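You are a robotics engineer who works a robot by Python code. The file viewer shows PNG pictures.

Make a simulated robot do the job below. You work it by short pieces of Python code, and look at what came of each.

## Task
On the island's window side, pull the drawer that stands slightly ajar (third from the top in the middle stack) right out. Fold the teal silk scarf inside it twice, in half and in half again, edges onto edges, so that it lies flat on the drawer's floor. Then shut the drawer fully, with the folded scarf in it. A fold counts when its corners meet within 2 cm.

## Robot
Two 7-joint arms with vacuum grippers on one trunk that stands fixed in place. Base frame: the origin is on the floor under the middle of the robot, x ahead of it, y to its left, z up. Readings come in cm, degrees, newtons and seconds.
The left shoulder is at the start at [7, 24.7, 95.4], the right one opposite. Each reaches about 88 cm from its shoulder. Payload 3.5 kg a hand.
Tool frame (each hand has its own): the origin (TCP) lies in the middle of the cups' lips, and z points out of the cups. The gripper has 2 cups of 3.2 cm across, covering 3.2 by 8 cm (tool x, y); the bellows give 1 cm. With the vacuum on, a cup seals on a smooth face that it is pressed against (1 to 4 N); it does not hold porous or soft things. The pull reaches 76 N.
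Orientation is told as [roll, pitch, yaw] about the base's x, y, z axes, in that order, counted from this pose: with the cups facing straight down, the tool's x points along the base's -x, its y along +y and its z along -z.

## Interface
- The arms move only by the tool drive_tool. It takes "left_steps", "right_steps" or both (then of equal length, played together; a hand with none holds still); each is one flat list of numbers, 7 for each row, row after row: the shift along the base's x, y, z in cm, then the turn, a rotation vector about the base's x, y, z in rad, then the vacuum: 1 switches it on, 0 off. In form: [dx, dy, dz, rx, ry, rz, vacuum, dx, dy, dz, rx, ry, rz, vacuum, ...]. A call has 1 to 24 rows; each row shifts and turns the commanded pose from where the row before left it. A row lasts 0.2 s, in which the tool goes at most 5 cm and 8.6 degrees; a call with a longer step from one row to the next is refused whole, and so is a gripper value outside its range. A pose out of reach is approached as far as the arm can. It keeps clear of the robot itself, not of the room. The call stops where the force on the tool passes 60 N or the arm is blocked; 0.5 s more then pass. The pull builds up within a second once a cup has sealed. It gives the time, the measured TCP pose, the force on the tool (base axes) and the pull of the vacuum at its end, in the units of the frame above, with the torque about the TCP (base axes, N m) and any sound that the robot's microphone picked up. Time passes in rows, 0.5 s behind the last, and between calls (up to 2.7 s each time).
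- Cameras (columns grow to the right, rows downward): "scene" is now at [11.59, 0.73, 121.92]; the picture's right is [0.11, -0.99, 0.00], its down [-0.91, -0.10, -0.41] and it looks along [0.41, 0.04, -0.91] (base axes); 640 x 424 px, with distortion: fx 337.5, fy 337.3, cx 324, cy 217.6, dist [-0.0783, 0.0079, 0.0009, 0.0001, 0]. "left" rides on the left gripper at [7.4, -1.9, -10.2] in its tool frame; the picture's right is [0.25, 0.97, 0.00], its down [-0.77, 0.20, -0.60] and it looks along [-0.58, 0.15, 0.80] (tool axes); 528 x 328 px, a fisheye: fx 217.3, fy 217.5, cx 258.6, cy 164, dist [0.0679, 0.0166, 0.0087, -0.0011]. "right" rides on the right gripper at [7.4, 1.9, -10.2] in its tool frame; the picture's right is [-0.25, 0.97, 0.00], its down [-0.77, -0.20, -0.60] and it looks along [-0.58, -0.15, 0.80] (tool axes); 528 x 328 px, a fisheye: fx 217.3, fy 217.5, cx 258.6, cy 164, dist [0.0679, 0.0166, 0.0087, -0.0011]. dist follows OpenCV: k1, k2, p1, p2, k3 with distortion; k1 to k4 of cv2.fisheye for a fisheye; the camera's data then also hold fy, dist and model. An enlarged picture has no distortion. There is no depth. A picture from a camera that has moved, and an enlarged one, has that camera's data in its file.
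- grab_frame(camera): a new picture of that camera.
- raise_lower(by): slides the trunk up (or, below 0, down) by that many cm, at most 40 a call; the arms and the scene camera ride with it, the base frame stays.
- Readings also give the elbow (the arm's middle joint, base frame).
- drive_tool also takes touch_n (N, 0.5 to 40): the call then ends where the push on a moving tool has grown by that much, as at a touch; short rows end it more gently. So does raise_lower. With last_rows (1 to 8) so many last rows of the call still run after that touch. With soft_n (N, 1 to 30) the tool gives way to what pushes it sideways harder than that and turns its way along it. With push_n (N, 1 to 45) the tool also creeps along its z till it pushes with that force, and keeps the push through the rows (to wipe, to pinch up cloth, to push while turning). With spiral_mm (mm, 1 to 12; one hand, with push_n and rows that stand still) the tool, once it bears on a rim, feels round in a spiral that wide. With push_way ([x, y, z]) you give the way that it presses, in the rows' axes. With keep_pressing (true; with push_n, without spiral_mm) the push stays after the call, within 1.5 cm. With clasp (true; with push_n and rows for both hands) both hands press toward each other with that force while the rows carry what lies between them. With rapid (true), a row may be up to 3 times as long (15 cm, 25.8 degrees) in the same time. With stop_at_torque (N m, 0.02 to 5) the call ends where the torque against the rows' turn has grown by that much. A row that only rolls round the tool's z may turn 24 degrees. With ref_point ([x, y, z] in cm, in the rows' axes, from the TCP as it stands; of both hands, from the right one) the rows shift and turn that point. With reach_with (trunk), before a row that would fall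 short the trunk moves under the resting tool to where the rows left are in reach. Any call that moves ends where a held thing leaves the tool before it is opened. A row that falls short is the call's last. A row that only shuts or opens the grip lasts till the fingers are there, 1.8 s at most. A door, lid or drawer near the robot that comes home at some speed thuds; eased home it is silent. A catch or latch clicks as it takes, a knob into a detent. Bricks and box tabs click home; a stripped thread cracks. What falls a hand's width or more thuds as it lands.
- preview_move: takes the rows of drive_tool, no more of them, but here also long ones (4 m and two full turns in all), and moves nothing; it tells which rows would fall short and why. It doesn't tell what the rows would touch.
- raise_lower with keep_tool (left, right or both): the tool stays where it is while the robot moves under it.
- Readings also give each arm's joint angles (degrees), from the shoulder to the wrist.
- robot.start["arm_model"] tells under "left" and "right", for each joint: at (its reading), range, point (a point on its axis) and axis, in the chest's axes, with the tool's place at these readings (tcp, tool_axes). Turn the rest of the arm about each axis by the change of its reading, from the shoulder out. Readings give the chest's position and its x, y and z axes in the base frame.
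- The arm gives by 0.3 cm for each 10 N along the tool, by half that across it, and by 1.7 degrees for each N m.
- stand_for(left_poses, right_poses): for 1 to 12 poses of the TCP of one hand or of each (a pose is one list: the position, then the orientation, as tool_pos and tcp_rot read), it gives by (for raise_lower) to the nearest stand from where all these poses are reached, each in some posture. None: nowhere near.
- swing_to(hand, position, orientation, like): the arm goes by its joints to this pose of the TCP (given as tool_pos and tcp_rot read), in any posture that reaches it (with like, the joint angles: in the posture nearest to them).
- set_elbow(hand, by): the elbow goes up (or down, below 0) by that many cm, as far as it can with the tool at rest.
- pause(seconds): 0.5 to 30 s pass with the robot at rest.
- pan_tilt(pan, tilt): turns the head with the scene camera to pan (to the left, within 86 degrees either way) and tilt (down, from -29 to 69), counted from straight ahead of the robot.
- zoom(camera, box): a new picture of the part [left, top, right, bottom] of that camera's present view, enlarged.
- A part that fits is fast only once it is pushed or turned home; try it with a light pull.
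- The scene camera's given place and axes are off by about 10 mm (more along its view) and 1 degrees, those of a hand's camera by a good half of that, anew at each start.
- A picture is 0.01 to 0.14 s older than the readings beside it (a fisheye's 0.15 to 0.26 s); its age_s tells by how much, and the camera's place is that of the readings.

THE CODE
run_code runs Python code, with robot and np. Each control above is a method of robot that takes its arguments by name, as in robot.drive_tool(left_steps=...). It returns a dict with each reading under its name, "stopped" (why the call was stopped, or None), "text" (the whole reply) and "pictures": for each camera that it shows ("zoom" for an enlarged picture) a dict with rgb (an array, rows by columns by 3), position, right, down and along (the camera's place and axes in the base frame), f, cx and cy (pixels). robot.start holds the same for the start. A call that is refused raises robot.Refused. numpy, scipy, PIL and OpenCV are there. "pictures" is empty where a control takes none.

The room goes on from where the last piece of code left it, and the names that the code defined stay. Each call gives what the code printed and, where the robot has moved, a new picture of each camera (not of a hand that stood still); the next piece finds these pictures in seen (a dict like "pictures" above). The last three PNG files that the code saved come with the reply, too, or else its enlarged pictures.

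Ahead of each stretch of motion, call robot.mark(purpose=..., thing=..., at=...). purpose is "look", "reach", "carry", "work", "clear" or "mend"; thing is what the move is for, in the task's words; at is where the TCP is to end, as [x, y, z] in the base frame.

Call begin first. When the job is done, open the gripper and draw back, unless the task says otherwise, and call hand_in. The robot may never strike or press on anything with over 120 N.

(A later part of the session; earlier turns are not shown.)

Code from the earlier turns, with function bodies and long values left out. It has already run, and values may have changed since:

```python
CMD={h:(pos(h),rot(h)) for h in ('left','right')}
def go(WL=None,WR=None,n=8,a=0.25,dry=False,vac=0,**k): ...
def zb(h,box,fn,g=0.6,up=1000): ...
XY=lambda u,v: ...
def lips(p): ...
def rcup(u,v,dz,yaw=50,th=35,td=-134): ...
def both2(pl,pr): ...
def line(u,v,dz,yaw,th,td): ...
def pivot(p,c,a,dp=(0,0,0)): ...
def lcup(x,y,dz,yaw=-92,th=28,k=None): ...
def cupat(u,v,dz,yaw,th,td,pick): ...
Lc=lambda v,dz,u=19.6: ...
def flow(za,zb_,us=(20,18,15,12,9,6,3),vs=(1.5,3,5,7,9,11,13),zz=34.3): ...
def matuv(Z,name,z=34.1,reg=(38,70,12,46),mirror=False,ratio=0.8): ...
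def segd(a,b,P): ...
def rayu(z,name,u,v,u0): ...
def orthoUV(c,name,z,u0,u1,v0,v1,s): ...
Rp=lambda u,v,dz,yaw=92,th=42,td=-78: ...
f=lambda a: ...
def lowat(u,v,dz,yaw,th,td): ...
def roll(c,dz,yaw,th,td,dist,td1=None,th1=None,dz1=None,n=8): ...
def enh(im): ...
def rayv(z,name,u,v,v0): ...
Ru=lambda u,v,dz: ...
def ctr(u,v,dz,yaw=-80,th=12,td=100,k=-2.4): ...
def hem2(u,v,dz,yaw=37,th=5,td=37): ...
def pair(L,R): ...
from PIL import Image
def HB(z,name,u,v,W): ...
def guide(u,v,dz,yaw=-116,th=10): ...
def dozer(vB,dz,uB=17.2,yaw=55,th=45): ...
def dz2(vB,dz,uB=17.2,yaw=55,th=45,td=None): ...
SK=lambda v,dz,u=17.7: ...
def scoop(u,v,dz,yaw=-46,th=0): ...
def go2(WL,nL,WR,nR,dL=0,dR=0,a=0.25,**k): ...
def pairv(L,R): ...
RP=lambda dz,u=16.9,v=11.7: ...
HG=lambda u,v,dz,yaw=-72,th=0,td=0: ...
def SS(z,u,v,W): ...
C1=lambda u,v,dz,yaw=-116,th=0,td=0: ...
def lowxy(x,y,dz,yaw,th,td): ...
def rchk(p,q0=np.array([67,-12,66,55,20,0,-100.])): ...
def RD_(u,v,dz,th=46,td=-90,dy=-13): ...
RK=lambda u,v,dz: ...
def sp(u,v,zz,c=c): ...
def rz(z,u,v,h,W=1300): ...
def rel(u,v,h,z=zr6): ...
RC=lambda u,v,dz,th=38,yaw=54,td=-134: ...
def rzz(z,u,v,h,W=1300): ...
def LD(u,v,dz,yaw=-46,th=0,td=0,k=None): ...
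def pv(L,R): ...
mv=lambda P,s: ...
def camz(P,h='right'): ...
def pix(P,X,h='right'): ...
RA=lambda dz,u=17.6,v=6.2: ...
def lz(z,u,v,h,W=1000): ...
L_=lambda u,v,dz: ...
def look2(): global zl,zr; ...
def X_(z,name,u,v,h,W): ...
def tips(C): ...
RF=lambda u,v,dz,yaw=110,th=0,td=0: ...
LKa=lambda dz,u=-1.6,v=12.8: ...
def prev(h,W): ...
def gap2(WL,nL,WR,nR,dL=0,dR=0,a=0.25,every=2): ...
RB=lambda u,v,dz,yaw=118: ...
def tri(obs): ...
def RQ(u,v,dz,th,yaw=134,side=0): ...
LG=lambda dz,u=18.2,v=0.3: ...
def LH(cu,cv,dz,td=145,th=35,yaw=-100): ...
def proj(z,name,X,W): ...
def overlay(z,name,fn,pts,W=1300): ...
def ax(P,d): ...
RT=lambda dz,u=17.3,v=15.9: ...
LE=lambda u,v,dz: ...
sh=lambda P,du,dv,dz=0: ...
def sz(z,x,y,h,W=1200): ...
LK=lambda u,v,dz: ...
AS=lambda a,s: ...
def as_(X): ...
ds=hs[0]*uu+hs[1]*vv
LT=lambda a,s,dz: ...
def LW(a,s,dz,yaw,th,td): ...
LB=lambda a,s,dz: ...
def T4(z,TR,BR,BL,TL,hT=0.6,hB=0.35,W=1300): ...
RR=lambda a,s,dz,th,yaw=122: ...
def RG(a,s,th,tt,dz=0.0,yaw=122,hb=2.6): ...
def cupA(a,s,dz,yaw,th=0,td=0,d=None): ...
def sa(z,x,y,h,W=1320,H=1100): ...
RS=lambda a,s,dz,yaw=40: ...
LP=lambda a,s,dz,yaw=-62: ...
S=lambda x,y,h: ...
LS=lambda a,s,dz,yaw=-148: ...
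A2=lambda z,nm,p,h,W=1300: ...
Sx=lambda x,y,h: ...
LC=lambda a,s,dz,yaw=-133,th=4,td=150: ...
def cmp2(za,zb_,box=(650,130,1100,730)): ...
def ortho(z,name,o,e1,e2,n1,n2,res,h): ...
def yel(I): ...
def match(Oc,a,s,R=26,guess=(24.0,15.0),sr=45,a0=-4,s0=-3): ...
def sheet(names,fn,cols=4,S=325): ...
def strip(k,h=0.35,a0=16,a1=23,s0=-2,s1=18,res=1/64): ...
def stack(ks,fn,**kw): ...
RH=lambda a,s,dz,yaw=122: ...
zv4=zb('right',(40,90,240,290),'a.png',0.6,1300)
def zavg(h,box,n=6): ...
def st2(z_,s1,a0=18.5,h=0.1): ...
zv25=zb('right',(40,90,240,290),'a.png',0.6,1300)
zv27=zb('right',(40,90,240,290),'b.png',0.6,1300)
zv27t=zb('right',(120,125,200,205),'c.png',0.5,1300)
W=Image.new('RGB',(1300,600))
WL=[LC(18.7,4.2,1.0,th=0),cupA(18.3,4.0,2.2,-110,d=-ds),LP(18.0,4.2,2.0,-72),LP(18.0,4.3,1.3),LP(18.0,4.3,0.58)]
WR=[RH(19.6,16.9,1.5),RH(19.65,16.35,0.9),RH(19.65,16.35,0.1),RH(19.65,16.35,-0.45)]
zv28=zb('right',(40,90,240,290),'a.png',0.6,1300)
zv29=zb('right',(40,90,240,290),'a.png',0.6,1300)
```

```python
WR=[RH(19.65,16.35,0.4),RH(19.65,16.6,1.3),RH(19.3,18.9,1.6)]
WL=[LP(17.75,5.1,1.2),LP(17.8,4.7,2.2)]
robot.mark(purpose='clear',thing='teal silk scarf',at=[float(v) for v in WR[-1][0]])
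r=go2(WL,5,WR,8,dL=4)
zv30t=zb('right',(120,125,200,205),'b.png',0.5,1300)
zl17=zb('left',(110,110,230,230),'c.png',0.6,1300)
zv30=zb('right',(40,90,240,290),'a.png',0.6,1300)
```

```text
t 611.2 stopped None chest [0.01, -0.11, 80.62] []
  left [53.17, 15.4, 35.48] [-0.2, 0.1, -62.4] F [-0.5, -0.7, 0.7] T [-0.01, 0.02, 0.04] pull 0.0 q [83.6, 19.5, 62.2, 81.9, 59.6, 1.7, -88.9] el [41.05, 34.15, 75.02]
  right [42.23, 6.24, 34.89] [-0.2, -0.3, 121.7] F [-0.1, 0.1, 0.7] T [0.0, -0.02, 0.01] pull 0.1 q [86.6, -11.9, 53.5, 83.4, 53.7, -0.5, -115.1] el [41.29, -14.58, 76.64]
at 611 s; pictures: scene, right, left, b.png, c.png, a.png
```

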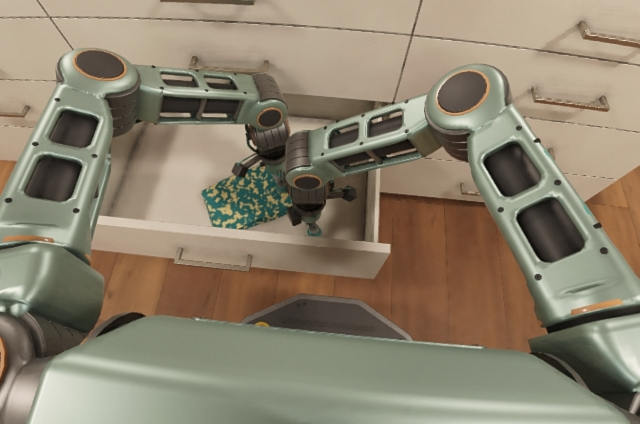

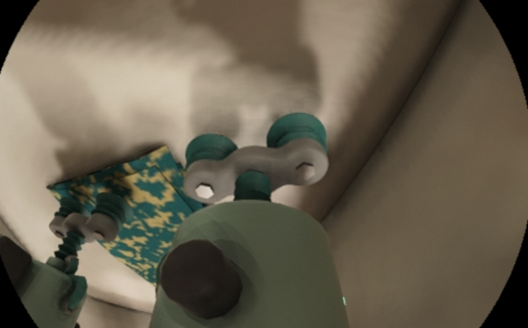

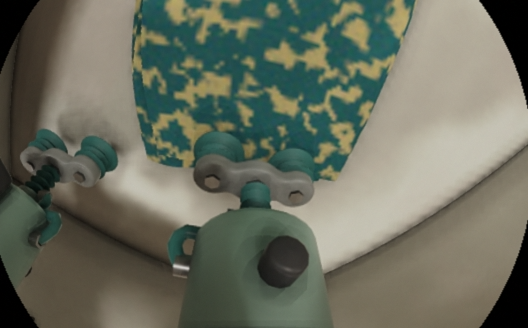

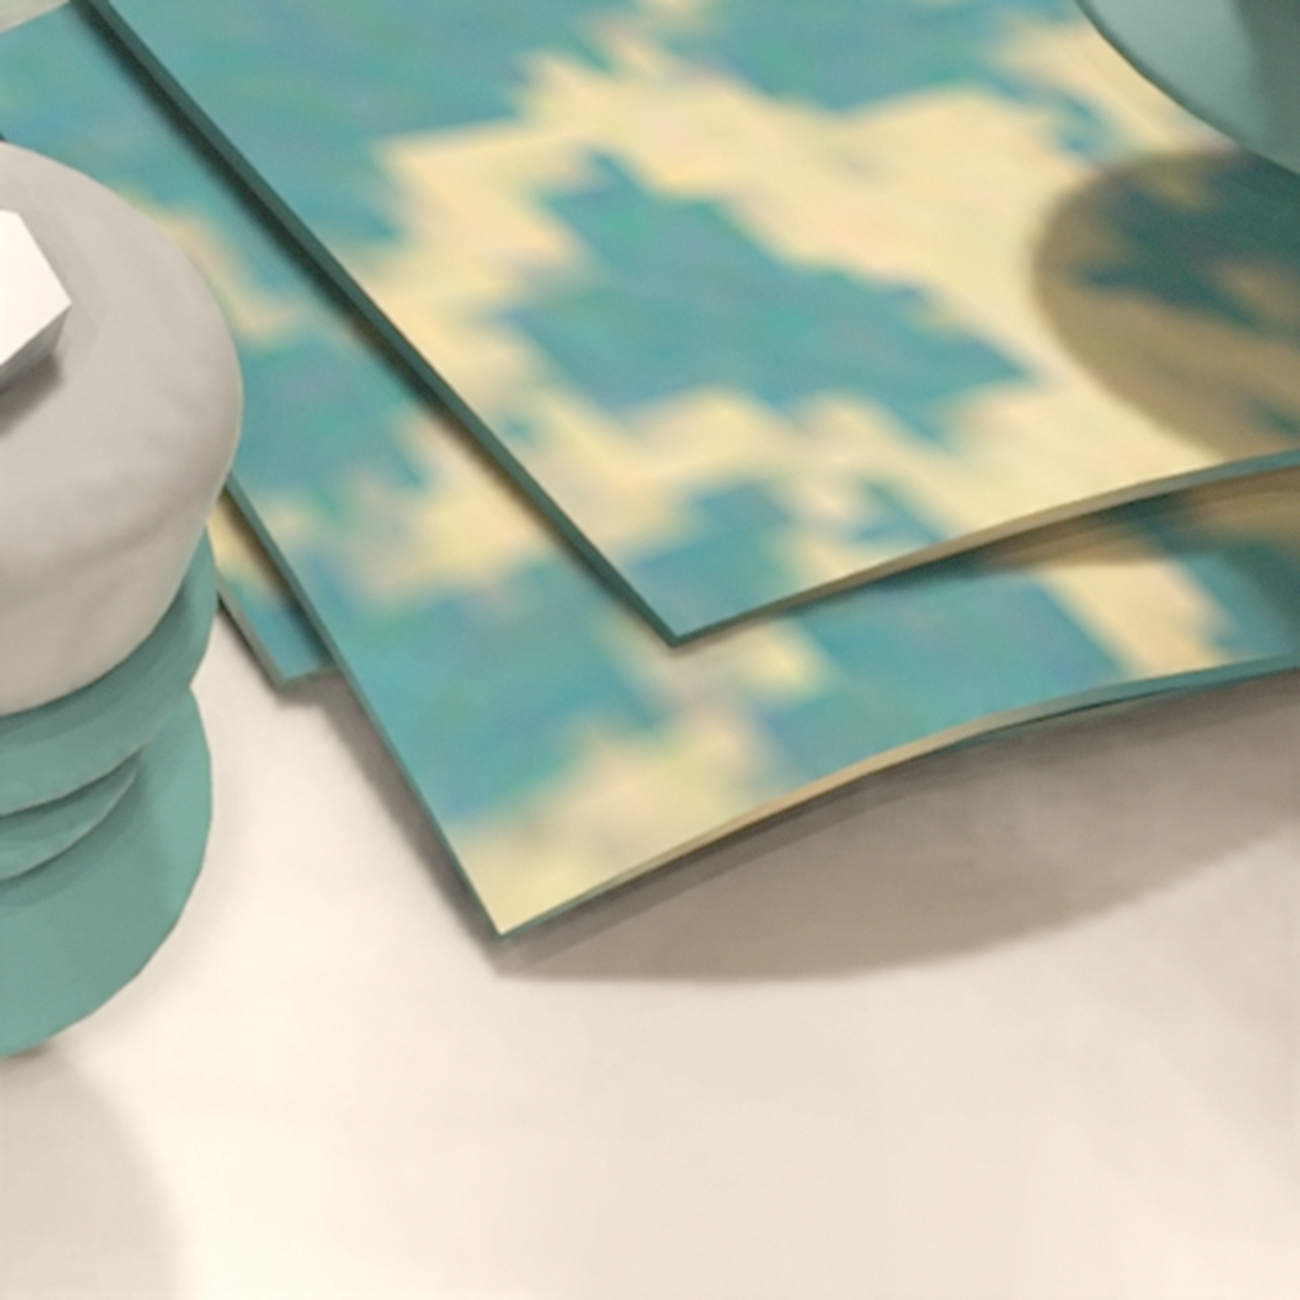

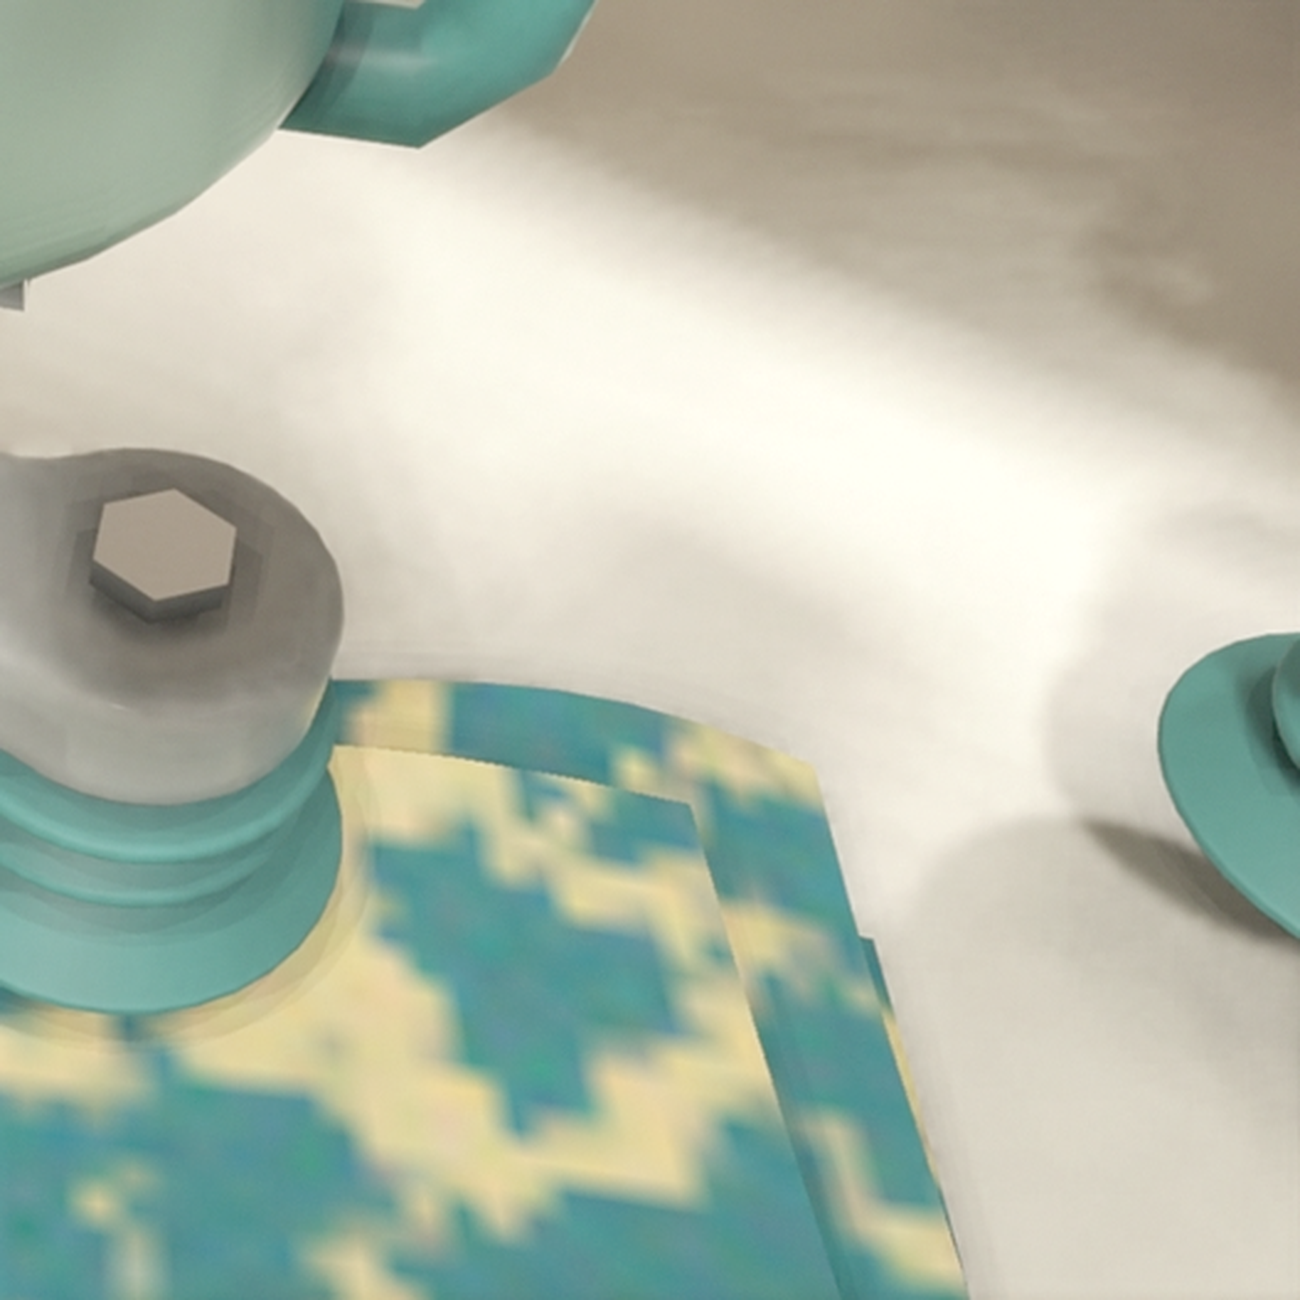

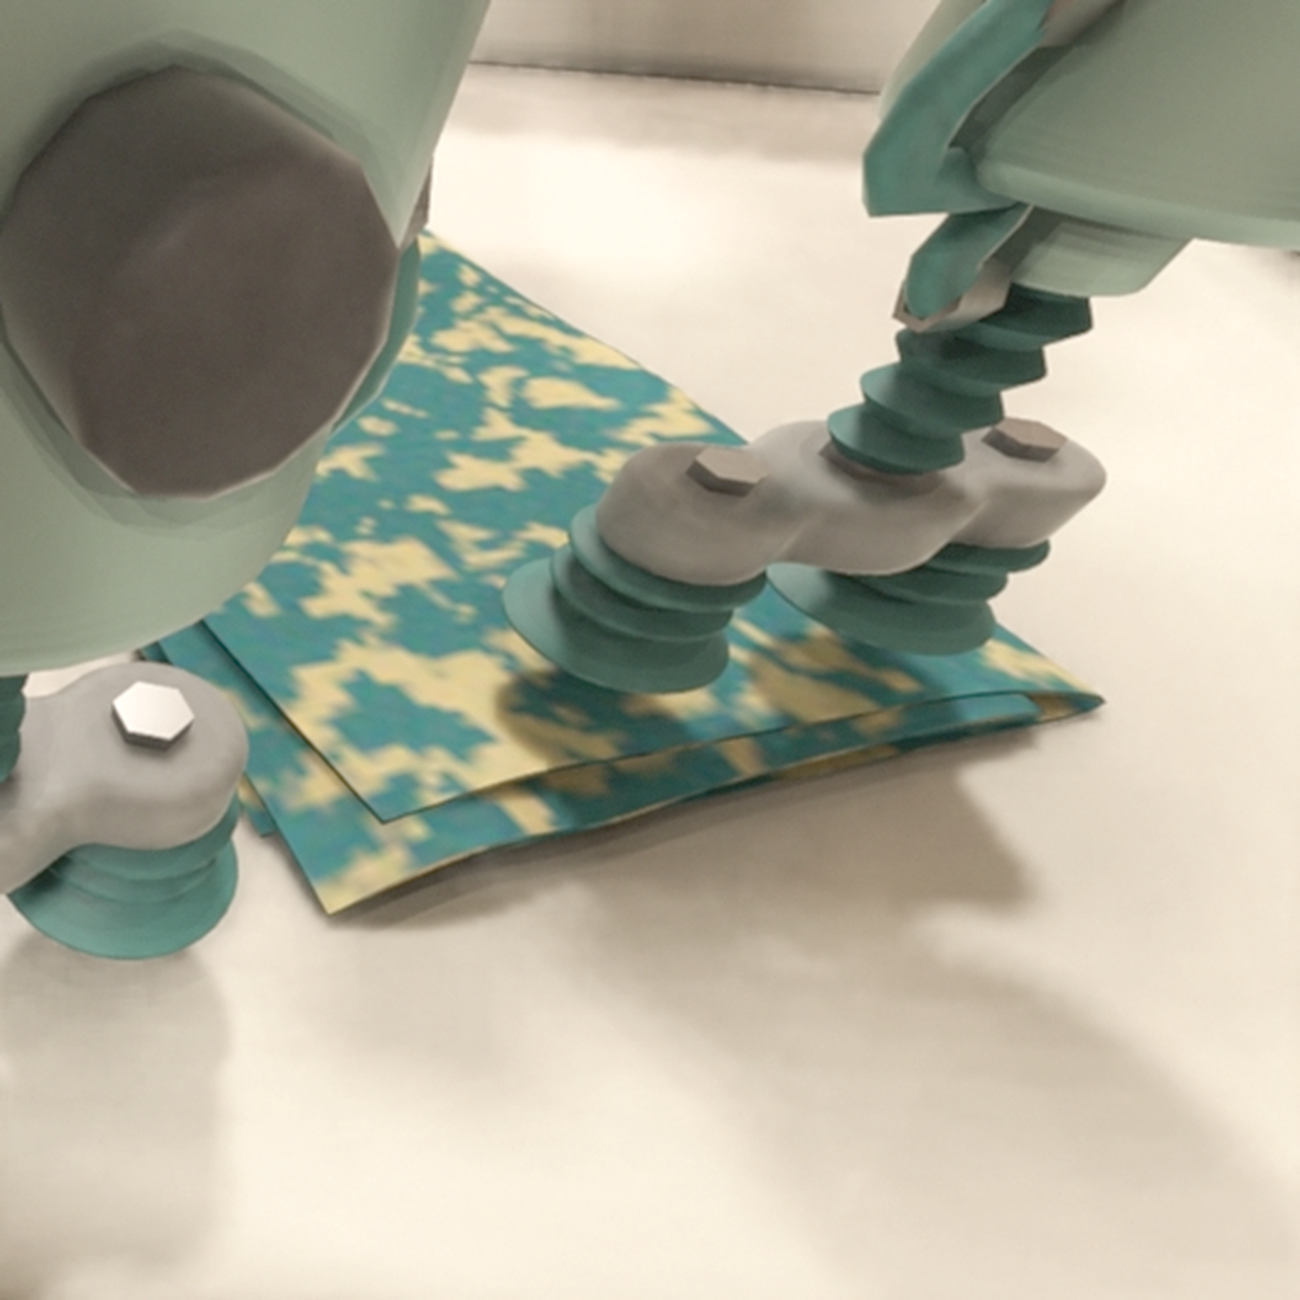

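```python
Q={}
for k,pr_,pl_ in (('TR',(676,640),(691,804)),('BR',(501,936),(814,766)),('BL',(282,684),(874,939))):
    X,e=tri([(zv30t,'right',*pr_,1300),(zl17,'left',*pl_,1300)]); Q[k]=X; print(k,as_(X),e)
for a,b in (('TR','BR'),('TR','BL'),('BR','BL')): print(a,b,round(np.linalg.norm(Q[a]-Q[b]),2))
print('right frame BL',A2(zv30t,'right',(282,684),0.12),'TL edge',A2(zv30t,'right',(1080,712),0.1),A2(zv30t,'right',(960,745),0.1))
za2=zavg('right',(70,130,160,220),5)
W=Image.new('RGB',(1300,800))
for i,(z_,s1) in enumerate(((zv4,16.3),(zv25,16.3),(zv30,16.3),(za2,16.3))): W.paste(st2(z_,s1,18.2),(0,i*195))
W.save('b.png')
```

```text
TR [19.24 14.29  0.7 ] [0.1, 0.1]
BR [20.23 15.57  0.15] [0.1, 0.1]
BL [18.64 15.82  0.1 ] [0.1, 0.1]
TR BR 1.71
TR BL 1.75
BR BL 1.61
right frame BL [18.58, 15.91] TL edge [19.73, 12.25] [19.75, 12.93]
at 611 s; pictures: b.png
```

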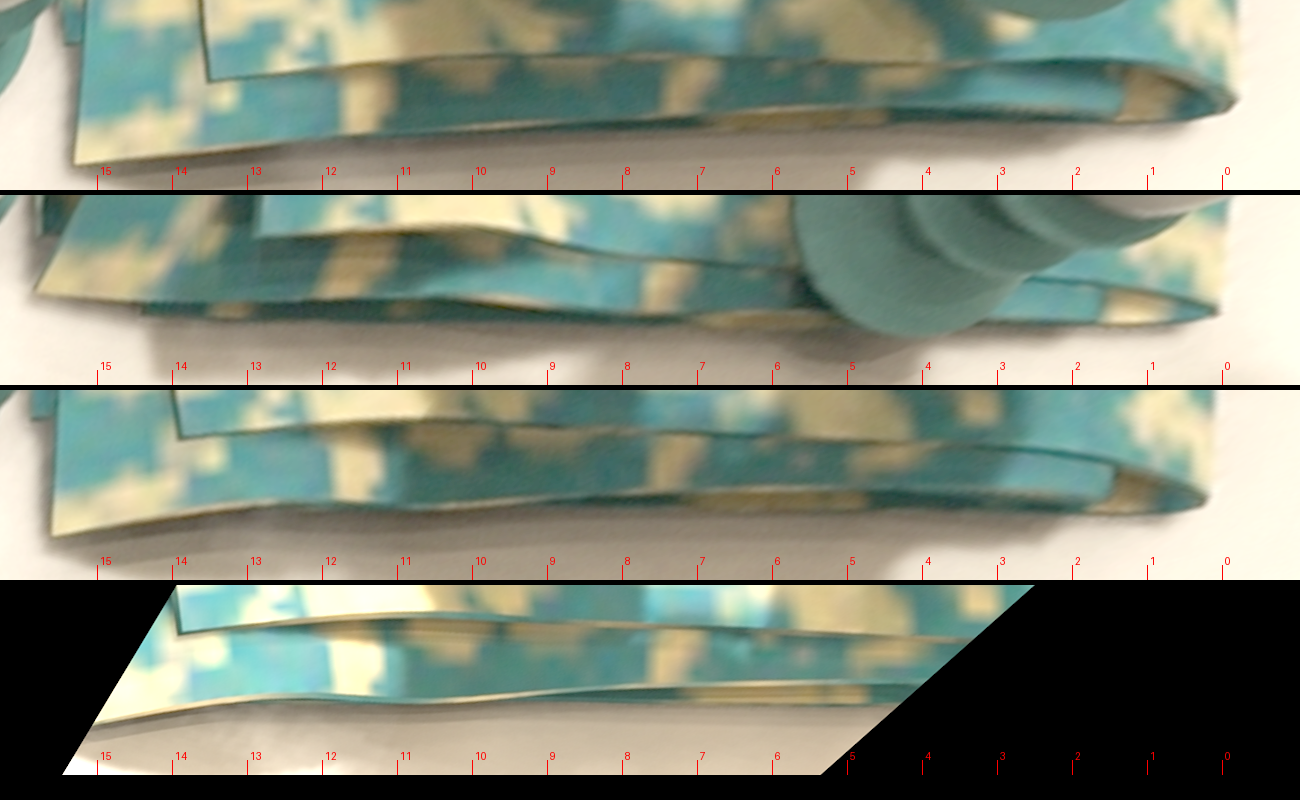

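```python
P=cupA(20.8,17.3,0.35,122,11,-58,d=-ds); o=pv(CMD['left'],P); print(o[:6]); print(as_(P[0]+P[1].apply([-7.4,1.9,10.2])))
robot.mark(purpose='look',thing='teal silk scarf',at=[float(v) for v in P[0]])
if o[3][0]>1.5: r=go(None,[P],n=6)
zv31=zavg('right',(115,140,205,230),4); Image.fromarray((255*np.clip(zv31['rgb'][::-1,::-1]/np.percentile(zv31['rgb'],97),0,1)**0.45).astype(np.uint8)).resize((1300,1300),Image.LANCZOS).save('a.png')
zv32=zb('right',(40,110,240,310),'c.png',0.6,1300)
```

```text
(np.float64(5.45764216265167), (30, 30), (5.4, 'h2', 13), (1.1, 'wallR', 9), np.float64(7.769627356262339e-06), np.float64(0.0002610444385968712))
[29.99 21.65  9.36]
at 611 s; pictures: a.png, c.png
```

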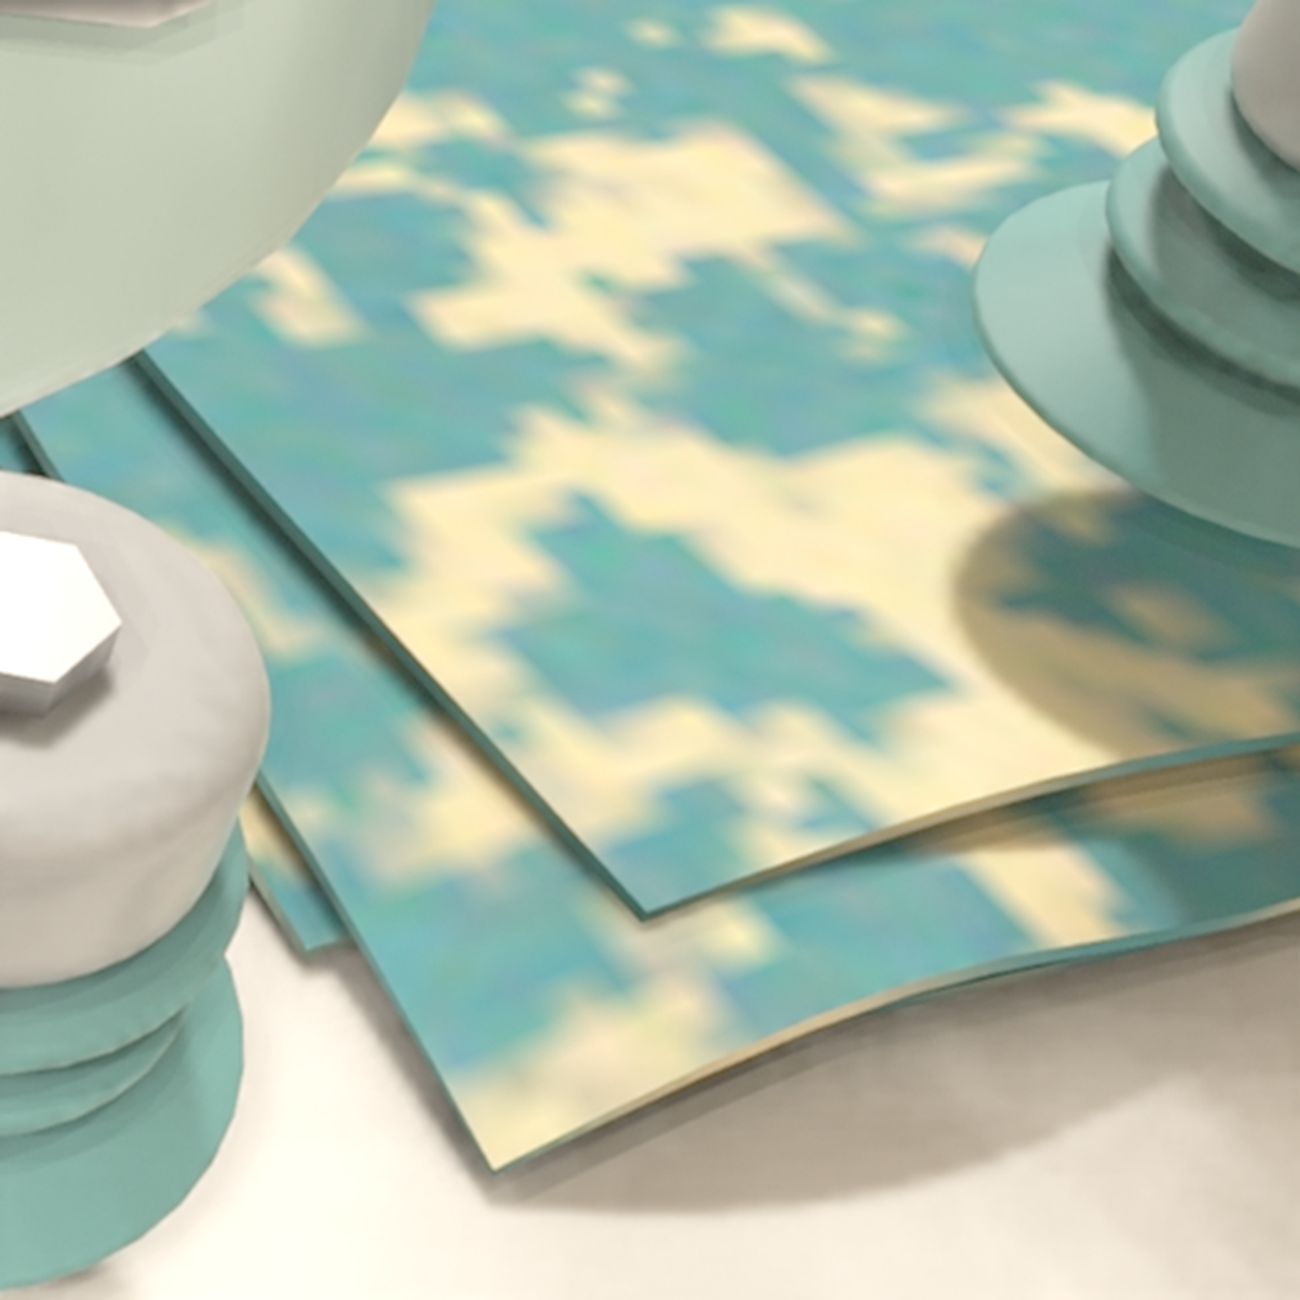

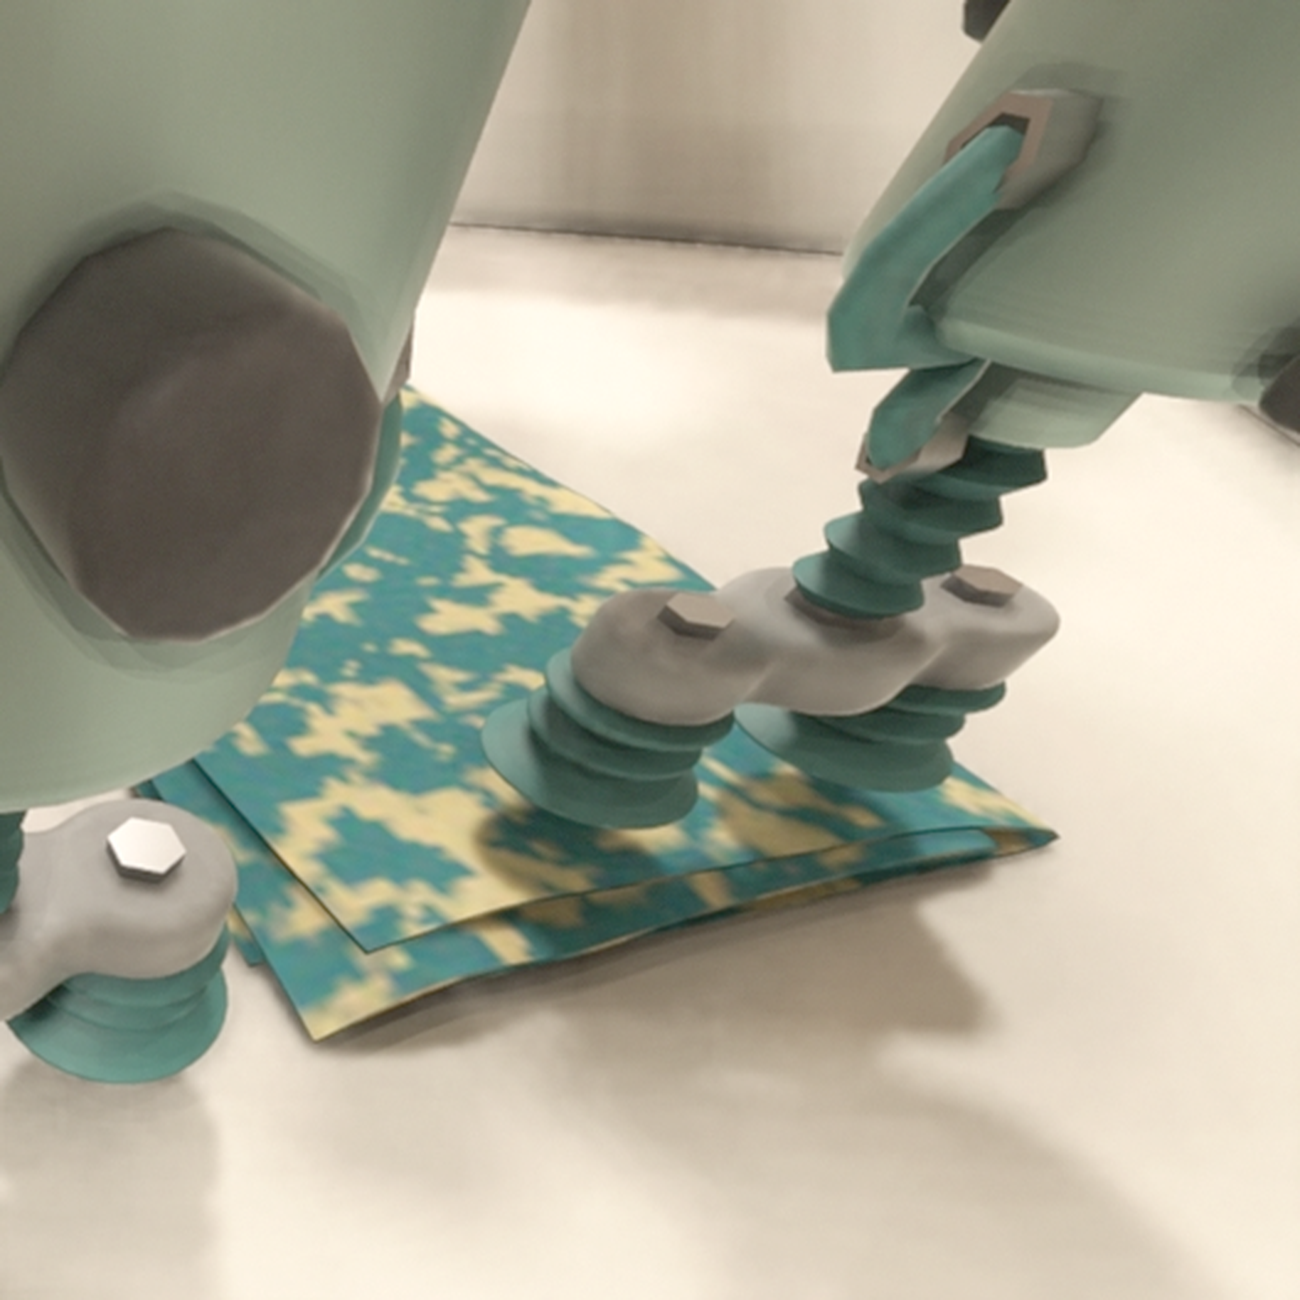

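```python
def los(P,T):
    cam=P[0]+P[1].apply([-7.4,1.9,10.2]); L=cam+np.linspace(0,1,120)[:,None]*(T-cam); l=P[1].inv().apply(L-P[0])
    d1=np.min([np.where((l[:,2]>-0.2)&(l[:,2]<2.8),np.hypot(l[:,0],l[:,1]-k)-1.6,9) for k in (2.4,0,-2.4)])
    d2=np.min(np.where((l[:,2]>4.3),np.hypot(l[:,0],l[:,1])-3.3,9)); return min(d1,d2),cam
T1=np.r_[XY(*AS(19.77,14.6)),33.4]; T2=np.r_[XY(*AS(19.77,13.0)),33.4]
res=[]
for yaw in (100,110,122,135,150):
  for th in (0,10,20):
    for a in (20,21.5,23,24.5,26):
      for s in (10,12,14,16,17,18,19):
        P=cupA(a,s,0.4,yaw,th,yaw-180,d=-ds)
        if a<22 and s<17.5: continue
        c1,cam=los(P,T1); c2,_=los(P,T2)
        if min(c1,c2)<0.1 or cam[1]<-3.0: continue
        q=as_(cam); res.append((np.degrees(np.arctan2(q[2],q[0]-19.8)),yaw,th,a,s,c1))
res.sort(); out=0
for e,yaw,th,a,s,c1 in res[:60]:
    P=cupA(a,s,0.4,yaw,th,yaw-180,d=-ds); o=pv(CMD['left'],P)
    if o[3][0]>=2 and o[5]<0.1 and o[0]>2.5: print(round(e,1),yaw,th,a,s,round(c1,2),round(o[0],1),o[3]); out+=1
    if out>10: break
```

```text
35.3 150 20 20 18 1.44 4.8 (2.7, 'wallR', 9)
35.3 150 20 20 19 1.89 5.6 (2.2, 'wallR', 9)
39.1 150 10 21.5 18 0.99 5.1 (2.2, 'wallR', 9)
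43.0 150 10 20 18 1.37 4.3 (3.5, 'wallR', 9)
43.0 150 10 20 19 1.84 5.2 (2.9, 'wallR', 9)
43.7 135 10 20 18 1.05 5.1 (2.2, 'wallR', 9)
46.2 150 0 21.5 18 0.92 5.1 (3.1, 'wallR', 9)
46.2 150 0 21.5 19 1.42 6.0 (2.6, 'wallR', 9)
47.3 135 0 21.5 18 0.42 5.0 (2.2, 'wallR', 9)
50.7 150 0 20 18 1.32 4.6 (4.4, 'wallR', 9)
50.7 150 0 20 19 1.79 5.5 (3.7, 'front', 11)
at 611 s; pictures: none, as the robot has not moved
```

```python
P=cupA(20,18.2,0.5,150,20,-30,d=-ds); Wm=[cupA(19.6,18.6,1.1,138,8,-42,d=-ds),P]
gap2([CMD['left']],7,Wm,7,every=1)
robot.mark(purpose='look',thing='teal silk scarf',at=[float(v) for v in P[0]])
r=go(None,Wm,n=7)
zv32=zb('right',(20,110,240,328),'c.png',0.6,1300)
```

```text
1 [53.4 15.4 35.6] [42.4  6.3 35. ] gap 5.3 (5.4, 'h2', 13) (3.1, 'wallR', 9) lip 2.3 1.7 err 0.0 0.0
2 [53.4 15.4 35.6] [42.6  6.1 34.9] gap 5.3 (5.4, 'h2', 13) (2.9, 'wallR', 9) lip 2.3 1.5 err 0.0 0.0
3 [53.4 15.4 35.6] [42.9  5.9 34.8] gap 5.2 (5.4, 'h2', 13) (2.7, 'wallR', 9) lip 2.3 1.3 err 0.0 0.0
4 [53.4 15.4 35.6] [43.3  5.7 34.7] gap 5.1 (5.4, 'h2', 13) (2.6, 'wallR', 9) lip 2.3 1.1 err 0.0 0.0
5 [53.4 15.4 35.6] [43.6  5.5 34.6] gap 4.9 (5.4, 'h2', 13) (2.5, 'wallR', 9) lip 2.3 0.9 err 0.0 0.0
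6 [53.4 15.4 35.6] [44.   5.4 34.5] gap 4.9 (5.4, 'h2', 13) (2.6, 'wallR', 9) lip 2.3 0.7 err 0.0 0.0
7 [53.4 15.4 35.6] [44.1  5.3 34.4] gap 5.0 (5.4, 'h2', 13) (2.6, 'wallR', 9) lip 2.3 0.6 err 0.0 0.0
every row is in reach
t 612.9 stopped None chest [0.02, -0.11, 80.67] []
  right [44.08, 5.29, 34.18] [0.0, -20.5, 149.8] F [-0.8, -0.9, 0.3] T [0.02, -0.02, 0.03] pull 0.1 q [85.8, -6.7, 48.6, 73.9, 40.0, -24.8, -152.6] el [41.83, -18.05, 75.96]
at 613 s; pictures: scene, right, c.png
```

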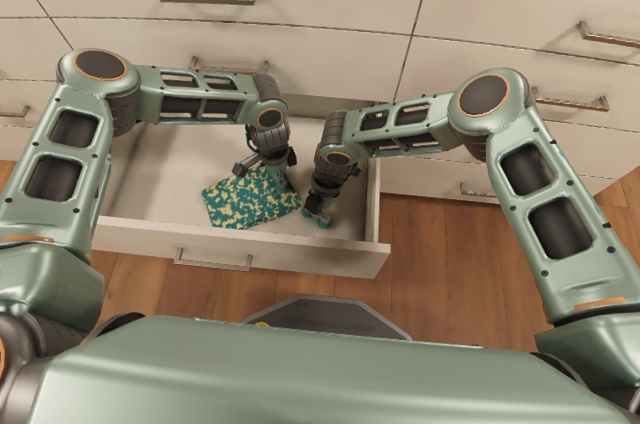

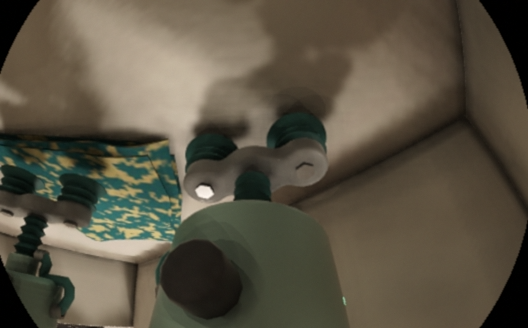

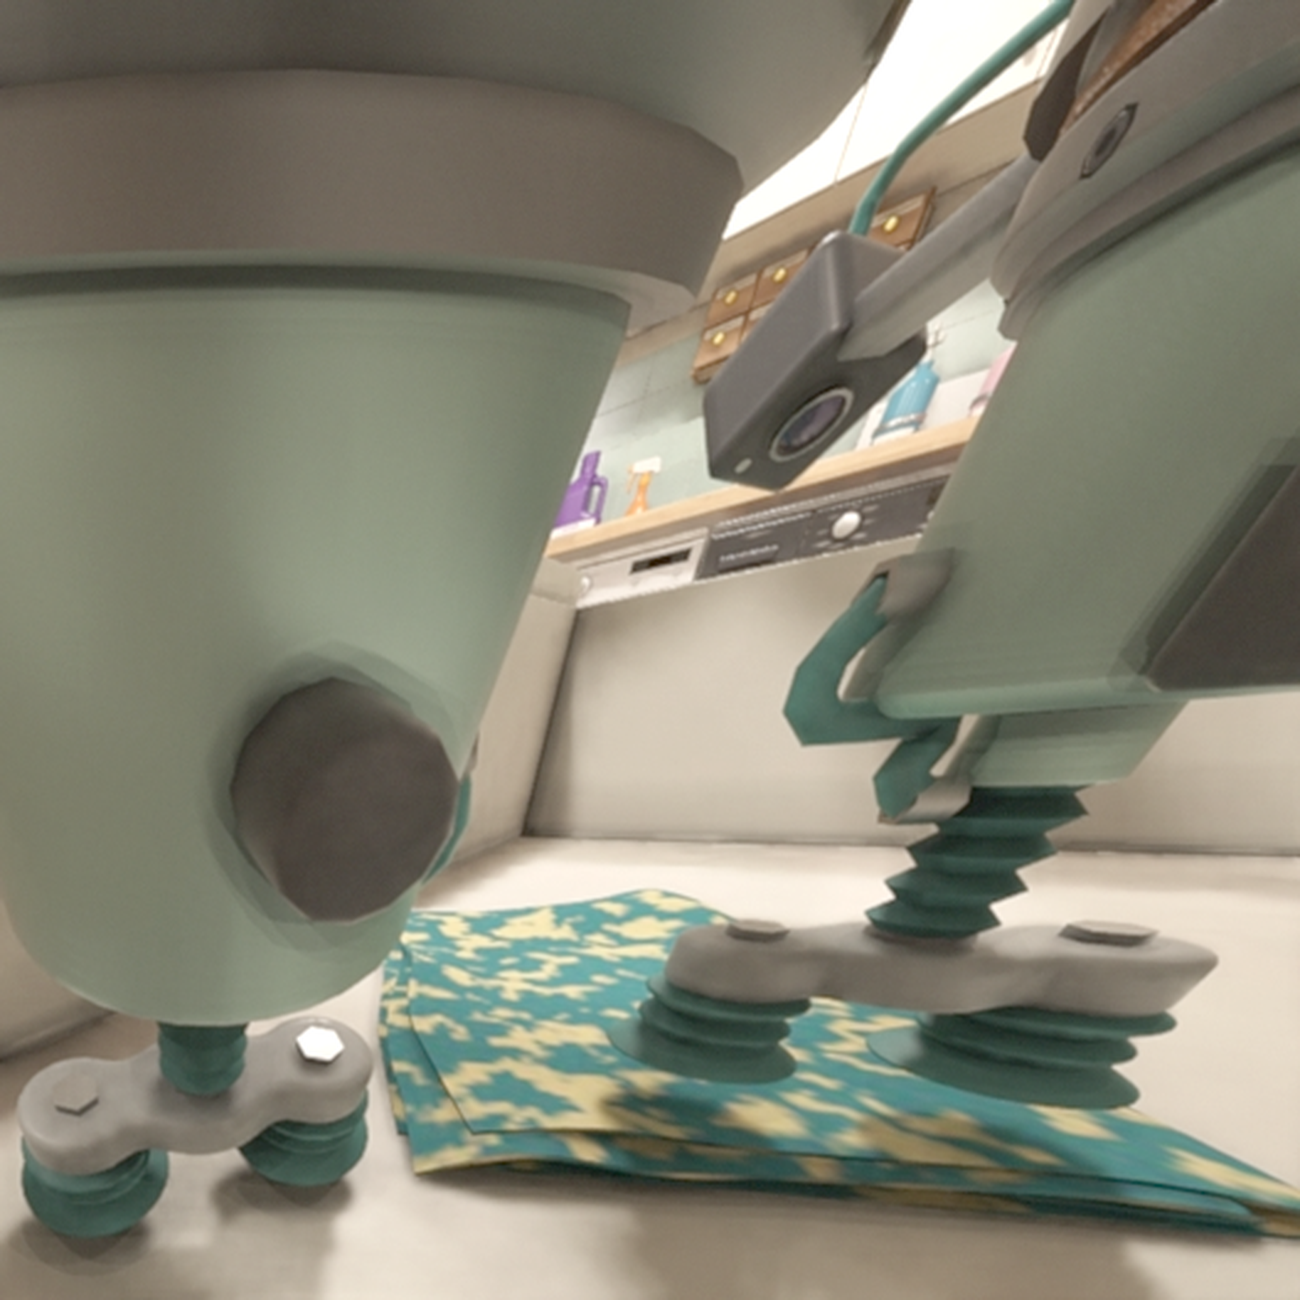

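```python
f=robot.grab_frame(camera='right')
from PIL import Image
Image.fromarray(f['pictures']['right']['rgb']).resize((1056,656)).save('r_full.png')
```

```text
at 613 s; pictures: r_full.png
```

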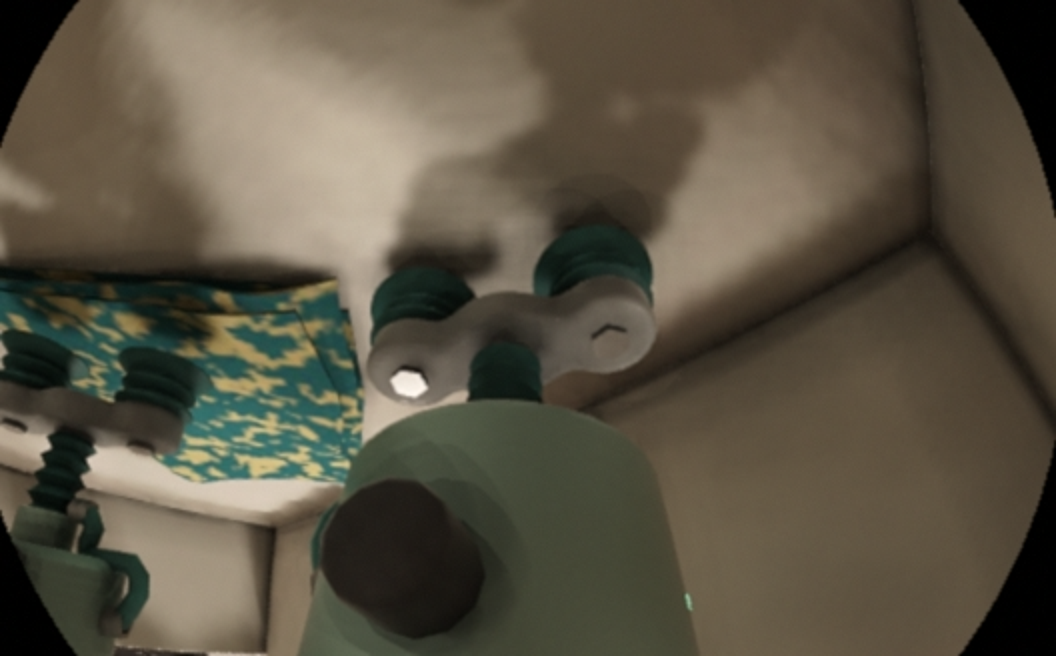

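```python
z=zavg('right',(110,110,200,200),8)
a=z['rgb'][::-1,::-1]/255.
im=Image.fromarray((255*np.clip(a/np.percentile(a,97),0,1)**0.5).astype(np.uint8)); print(im.size)
im.resize((1300,1300*im.size[1]//im.size[0]),Image.LANCZOS).save('zz.png')
st2(z,16.8,18.2).save('st.png')
```

```text
(528, 528)
at 613 s; pictures: zz.png, st.png
```

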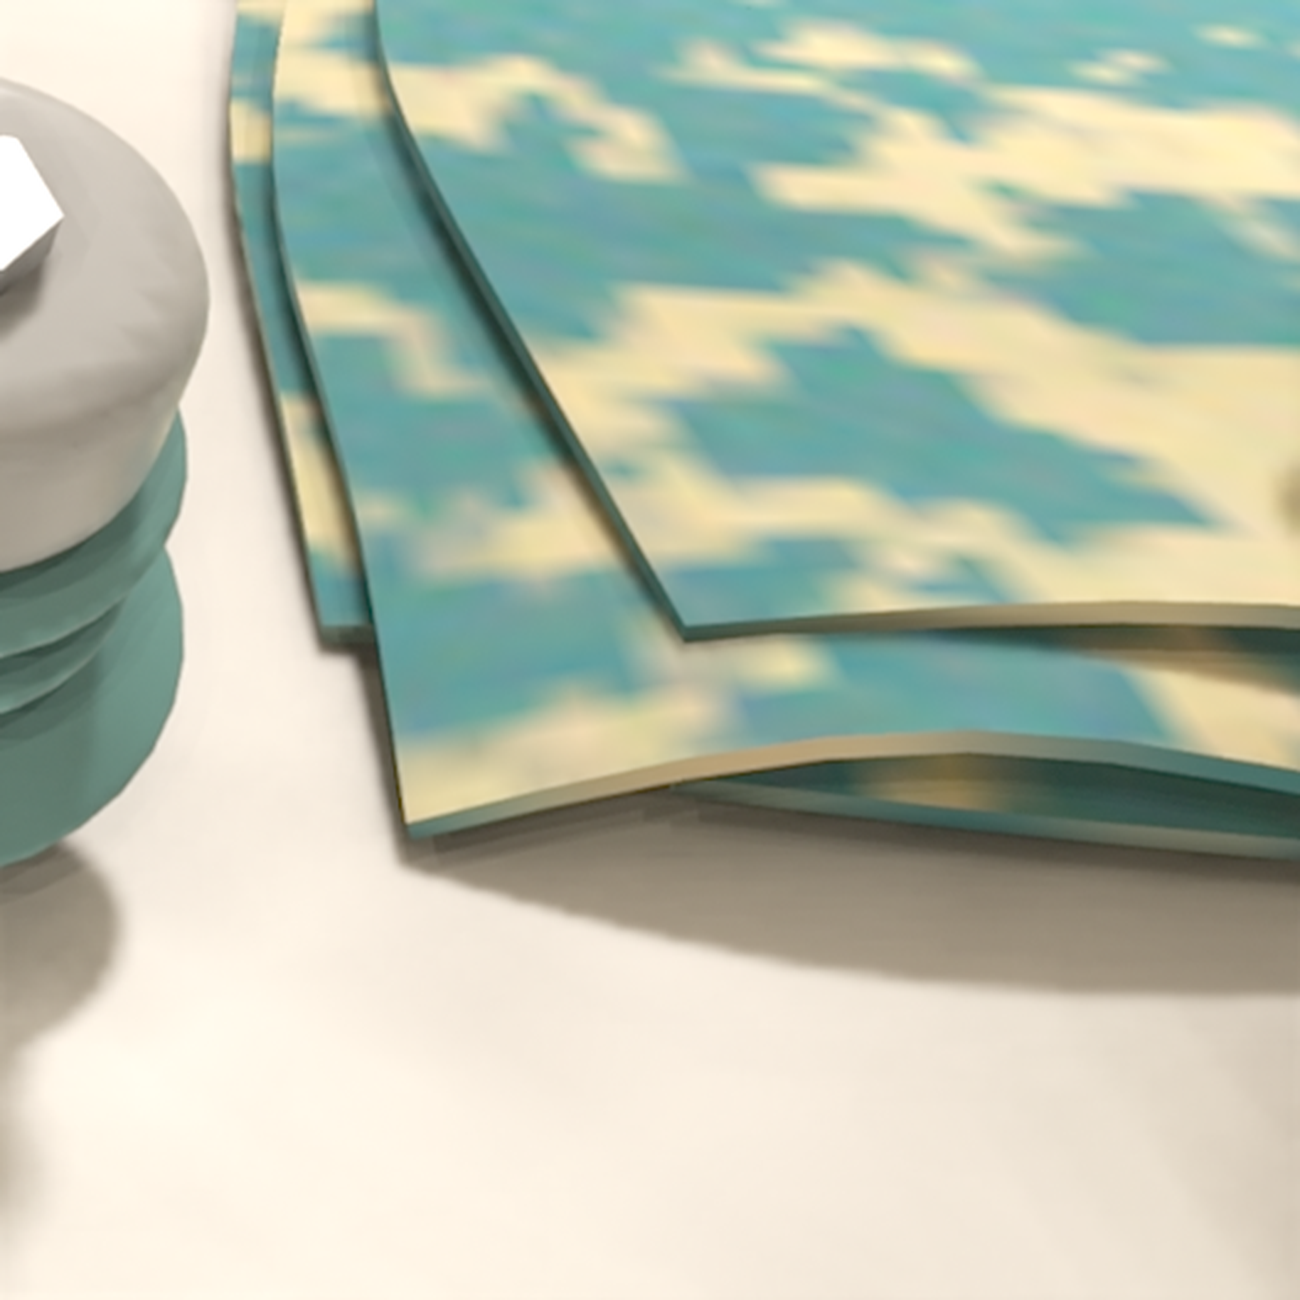

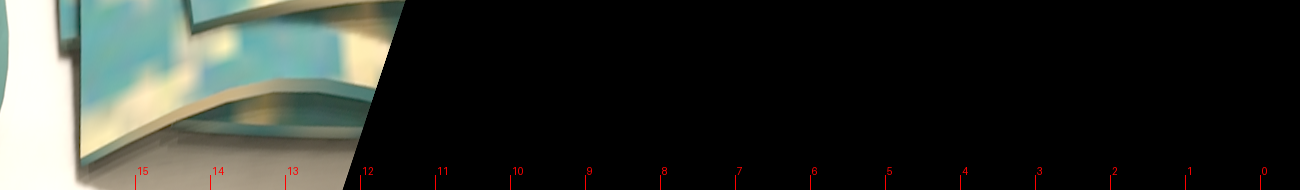

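```python
P={'BL':((320,632),0.1),'BR':((408,828),0.2),'TR':((686,632),0.7),'TLedge_end':((680,783),0.1),'TL_markA0':((890,800),0.1),'TL_markA1':((1000,808),0.1),'TL_edge':((1250,838),0.1)}
for k,(p,h) in P.items(): print(k,np.round(A2(z,'right',p,h),2))
z2=zavg('right',(135,125,165,155),10)
a=z2['rgb'][::-1,::-1]/255.
im=Image.fromarray((255*np.clip(a/np.percentile(a,90),0,1)**0.45).astype(np.uint8)); print(im.size)
im.resize((1300,1300*im.size[1]//im.size[0]),Image.LANCZOS).save('zz.png')
```

```text
BL [18.78 16.01]
BR [20.46 15.75]
TR [19.43 14.49]
TLedge_end [19.83 14.47]
TL_markA0 [19.84 13.59]
TL_markA1 [19.83 13.13]
TL_edge [19.91 12.16]
(528, 528)
at 613 s; pictures: zz.png
```

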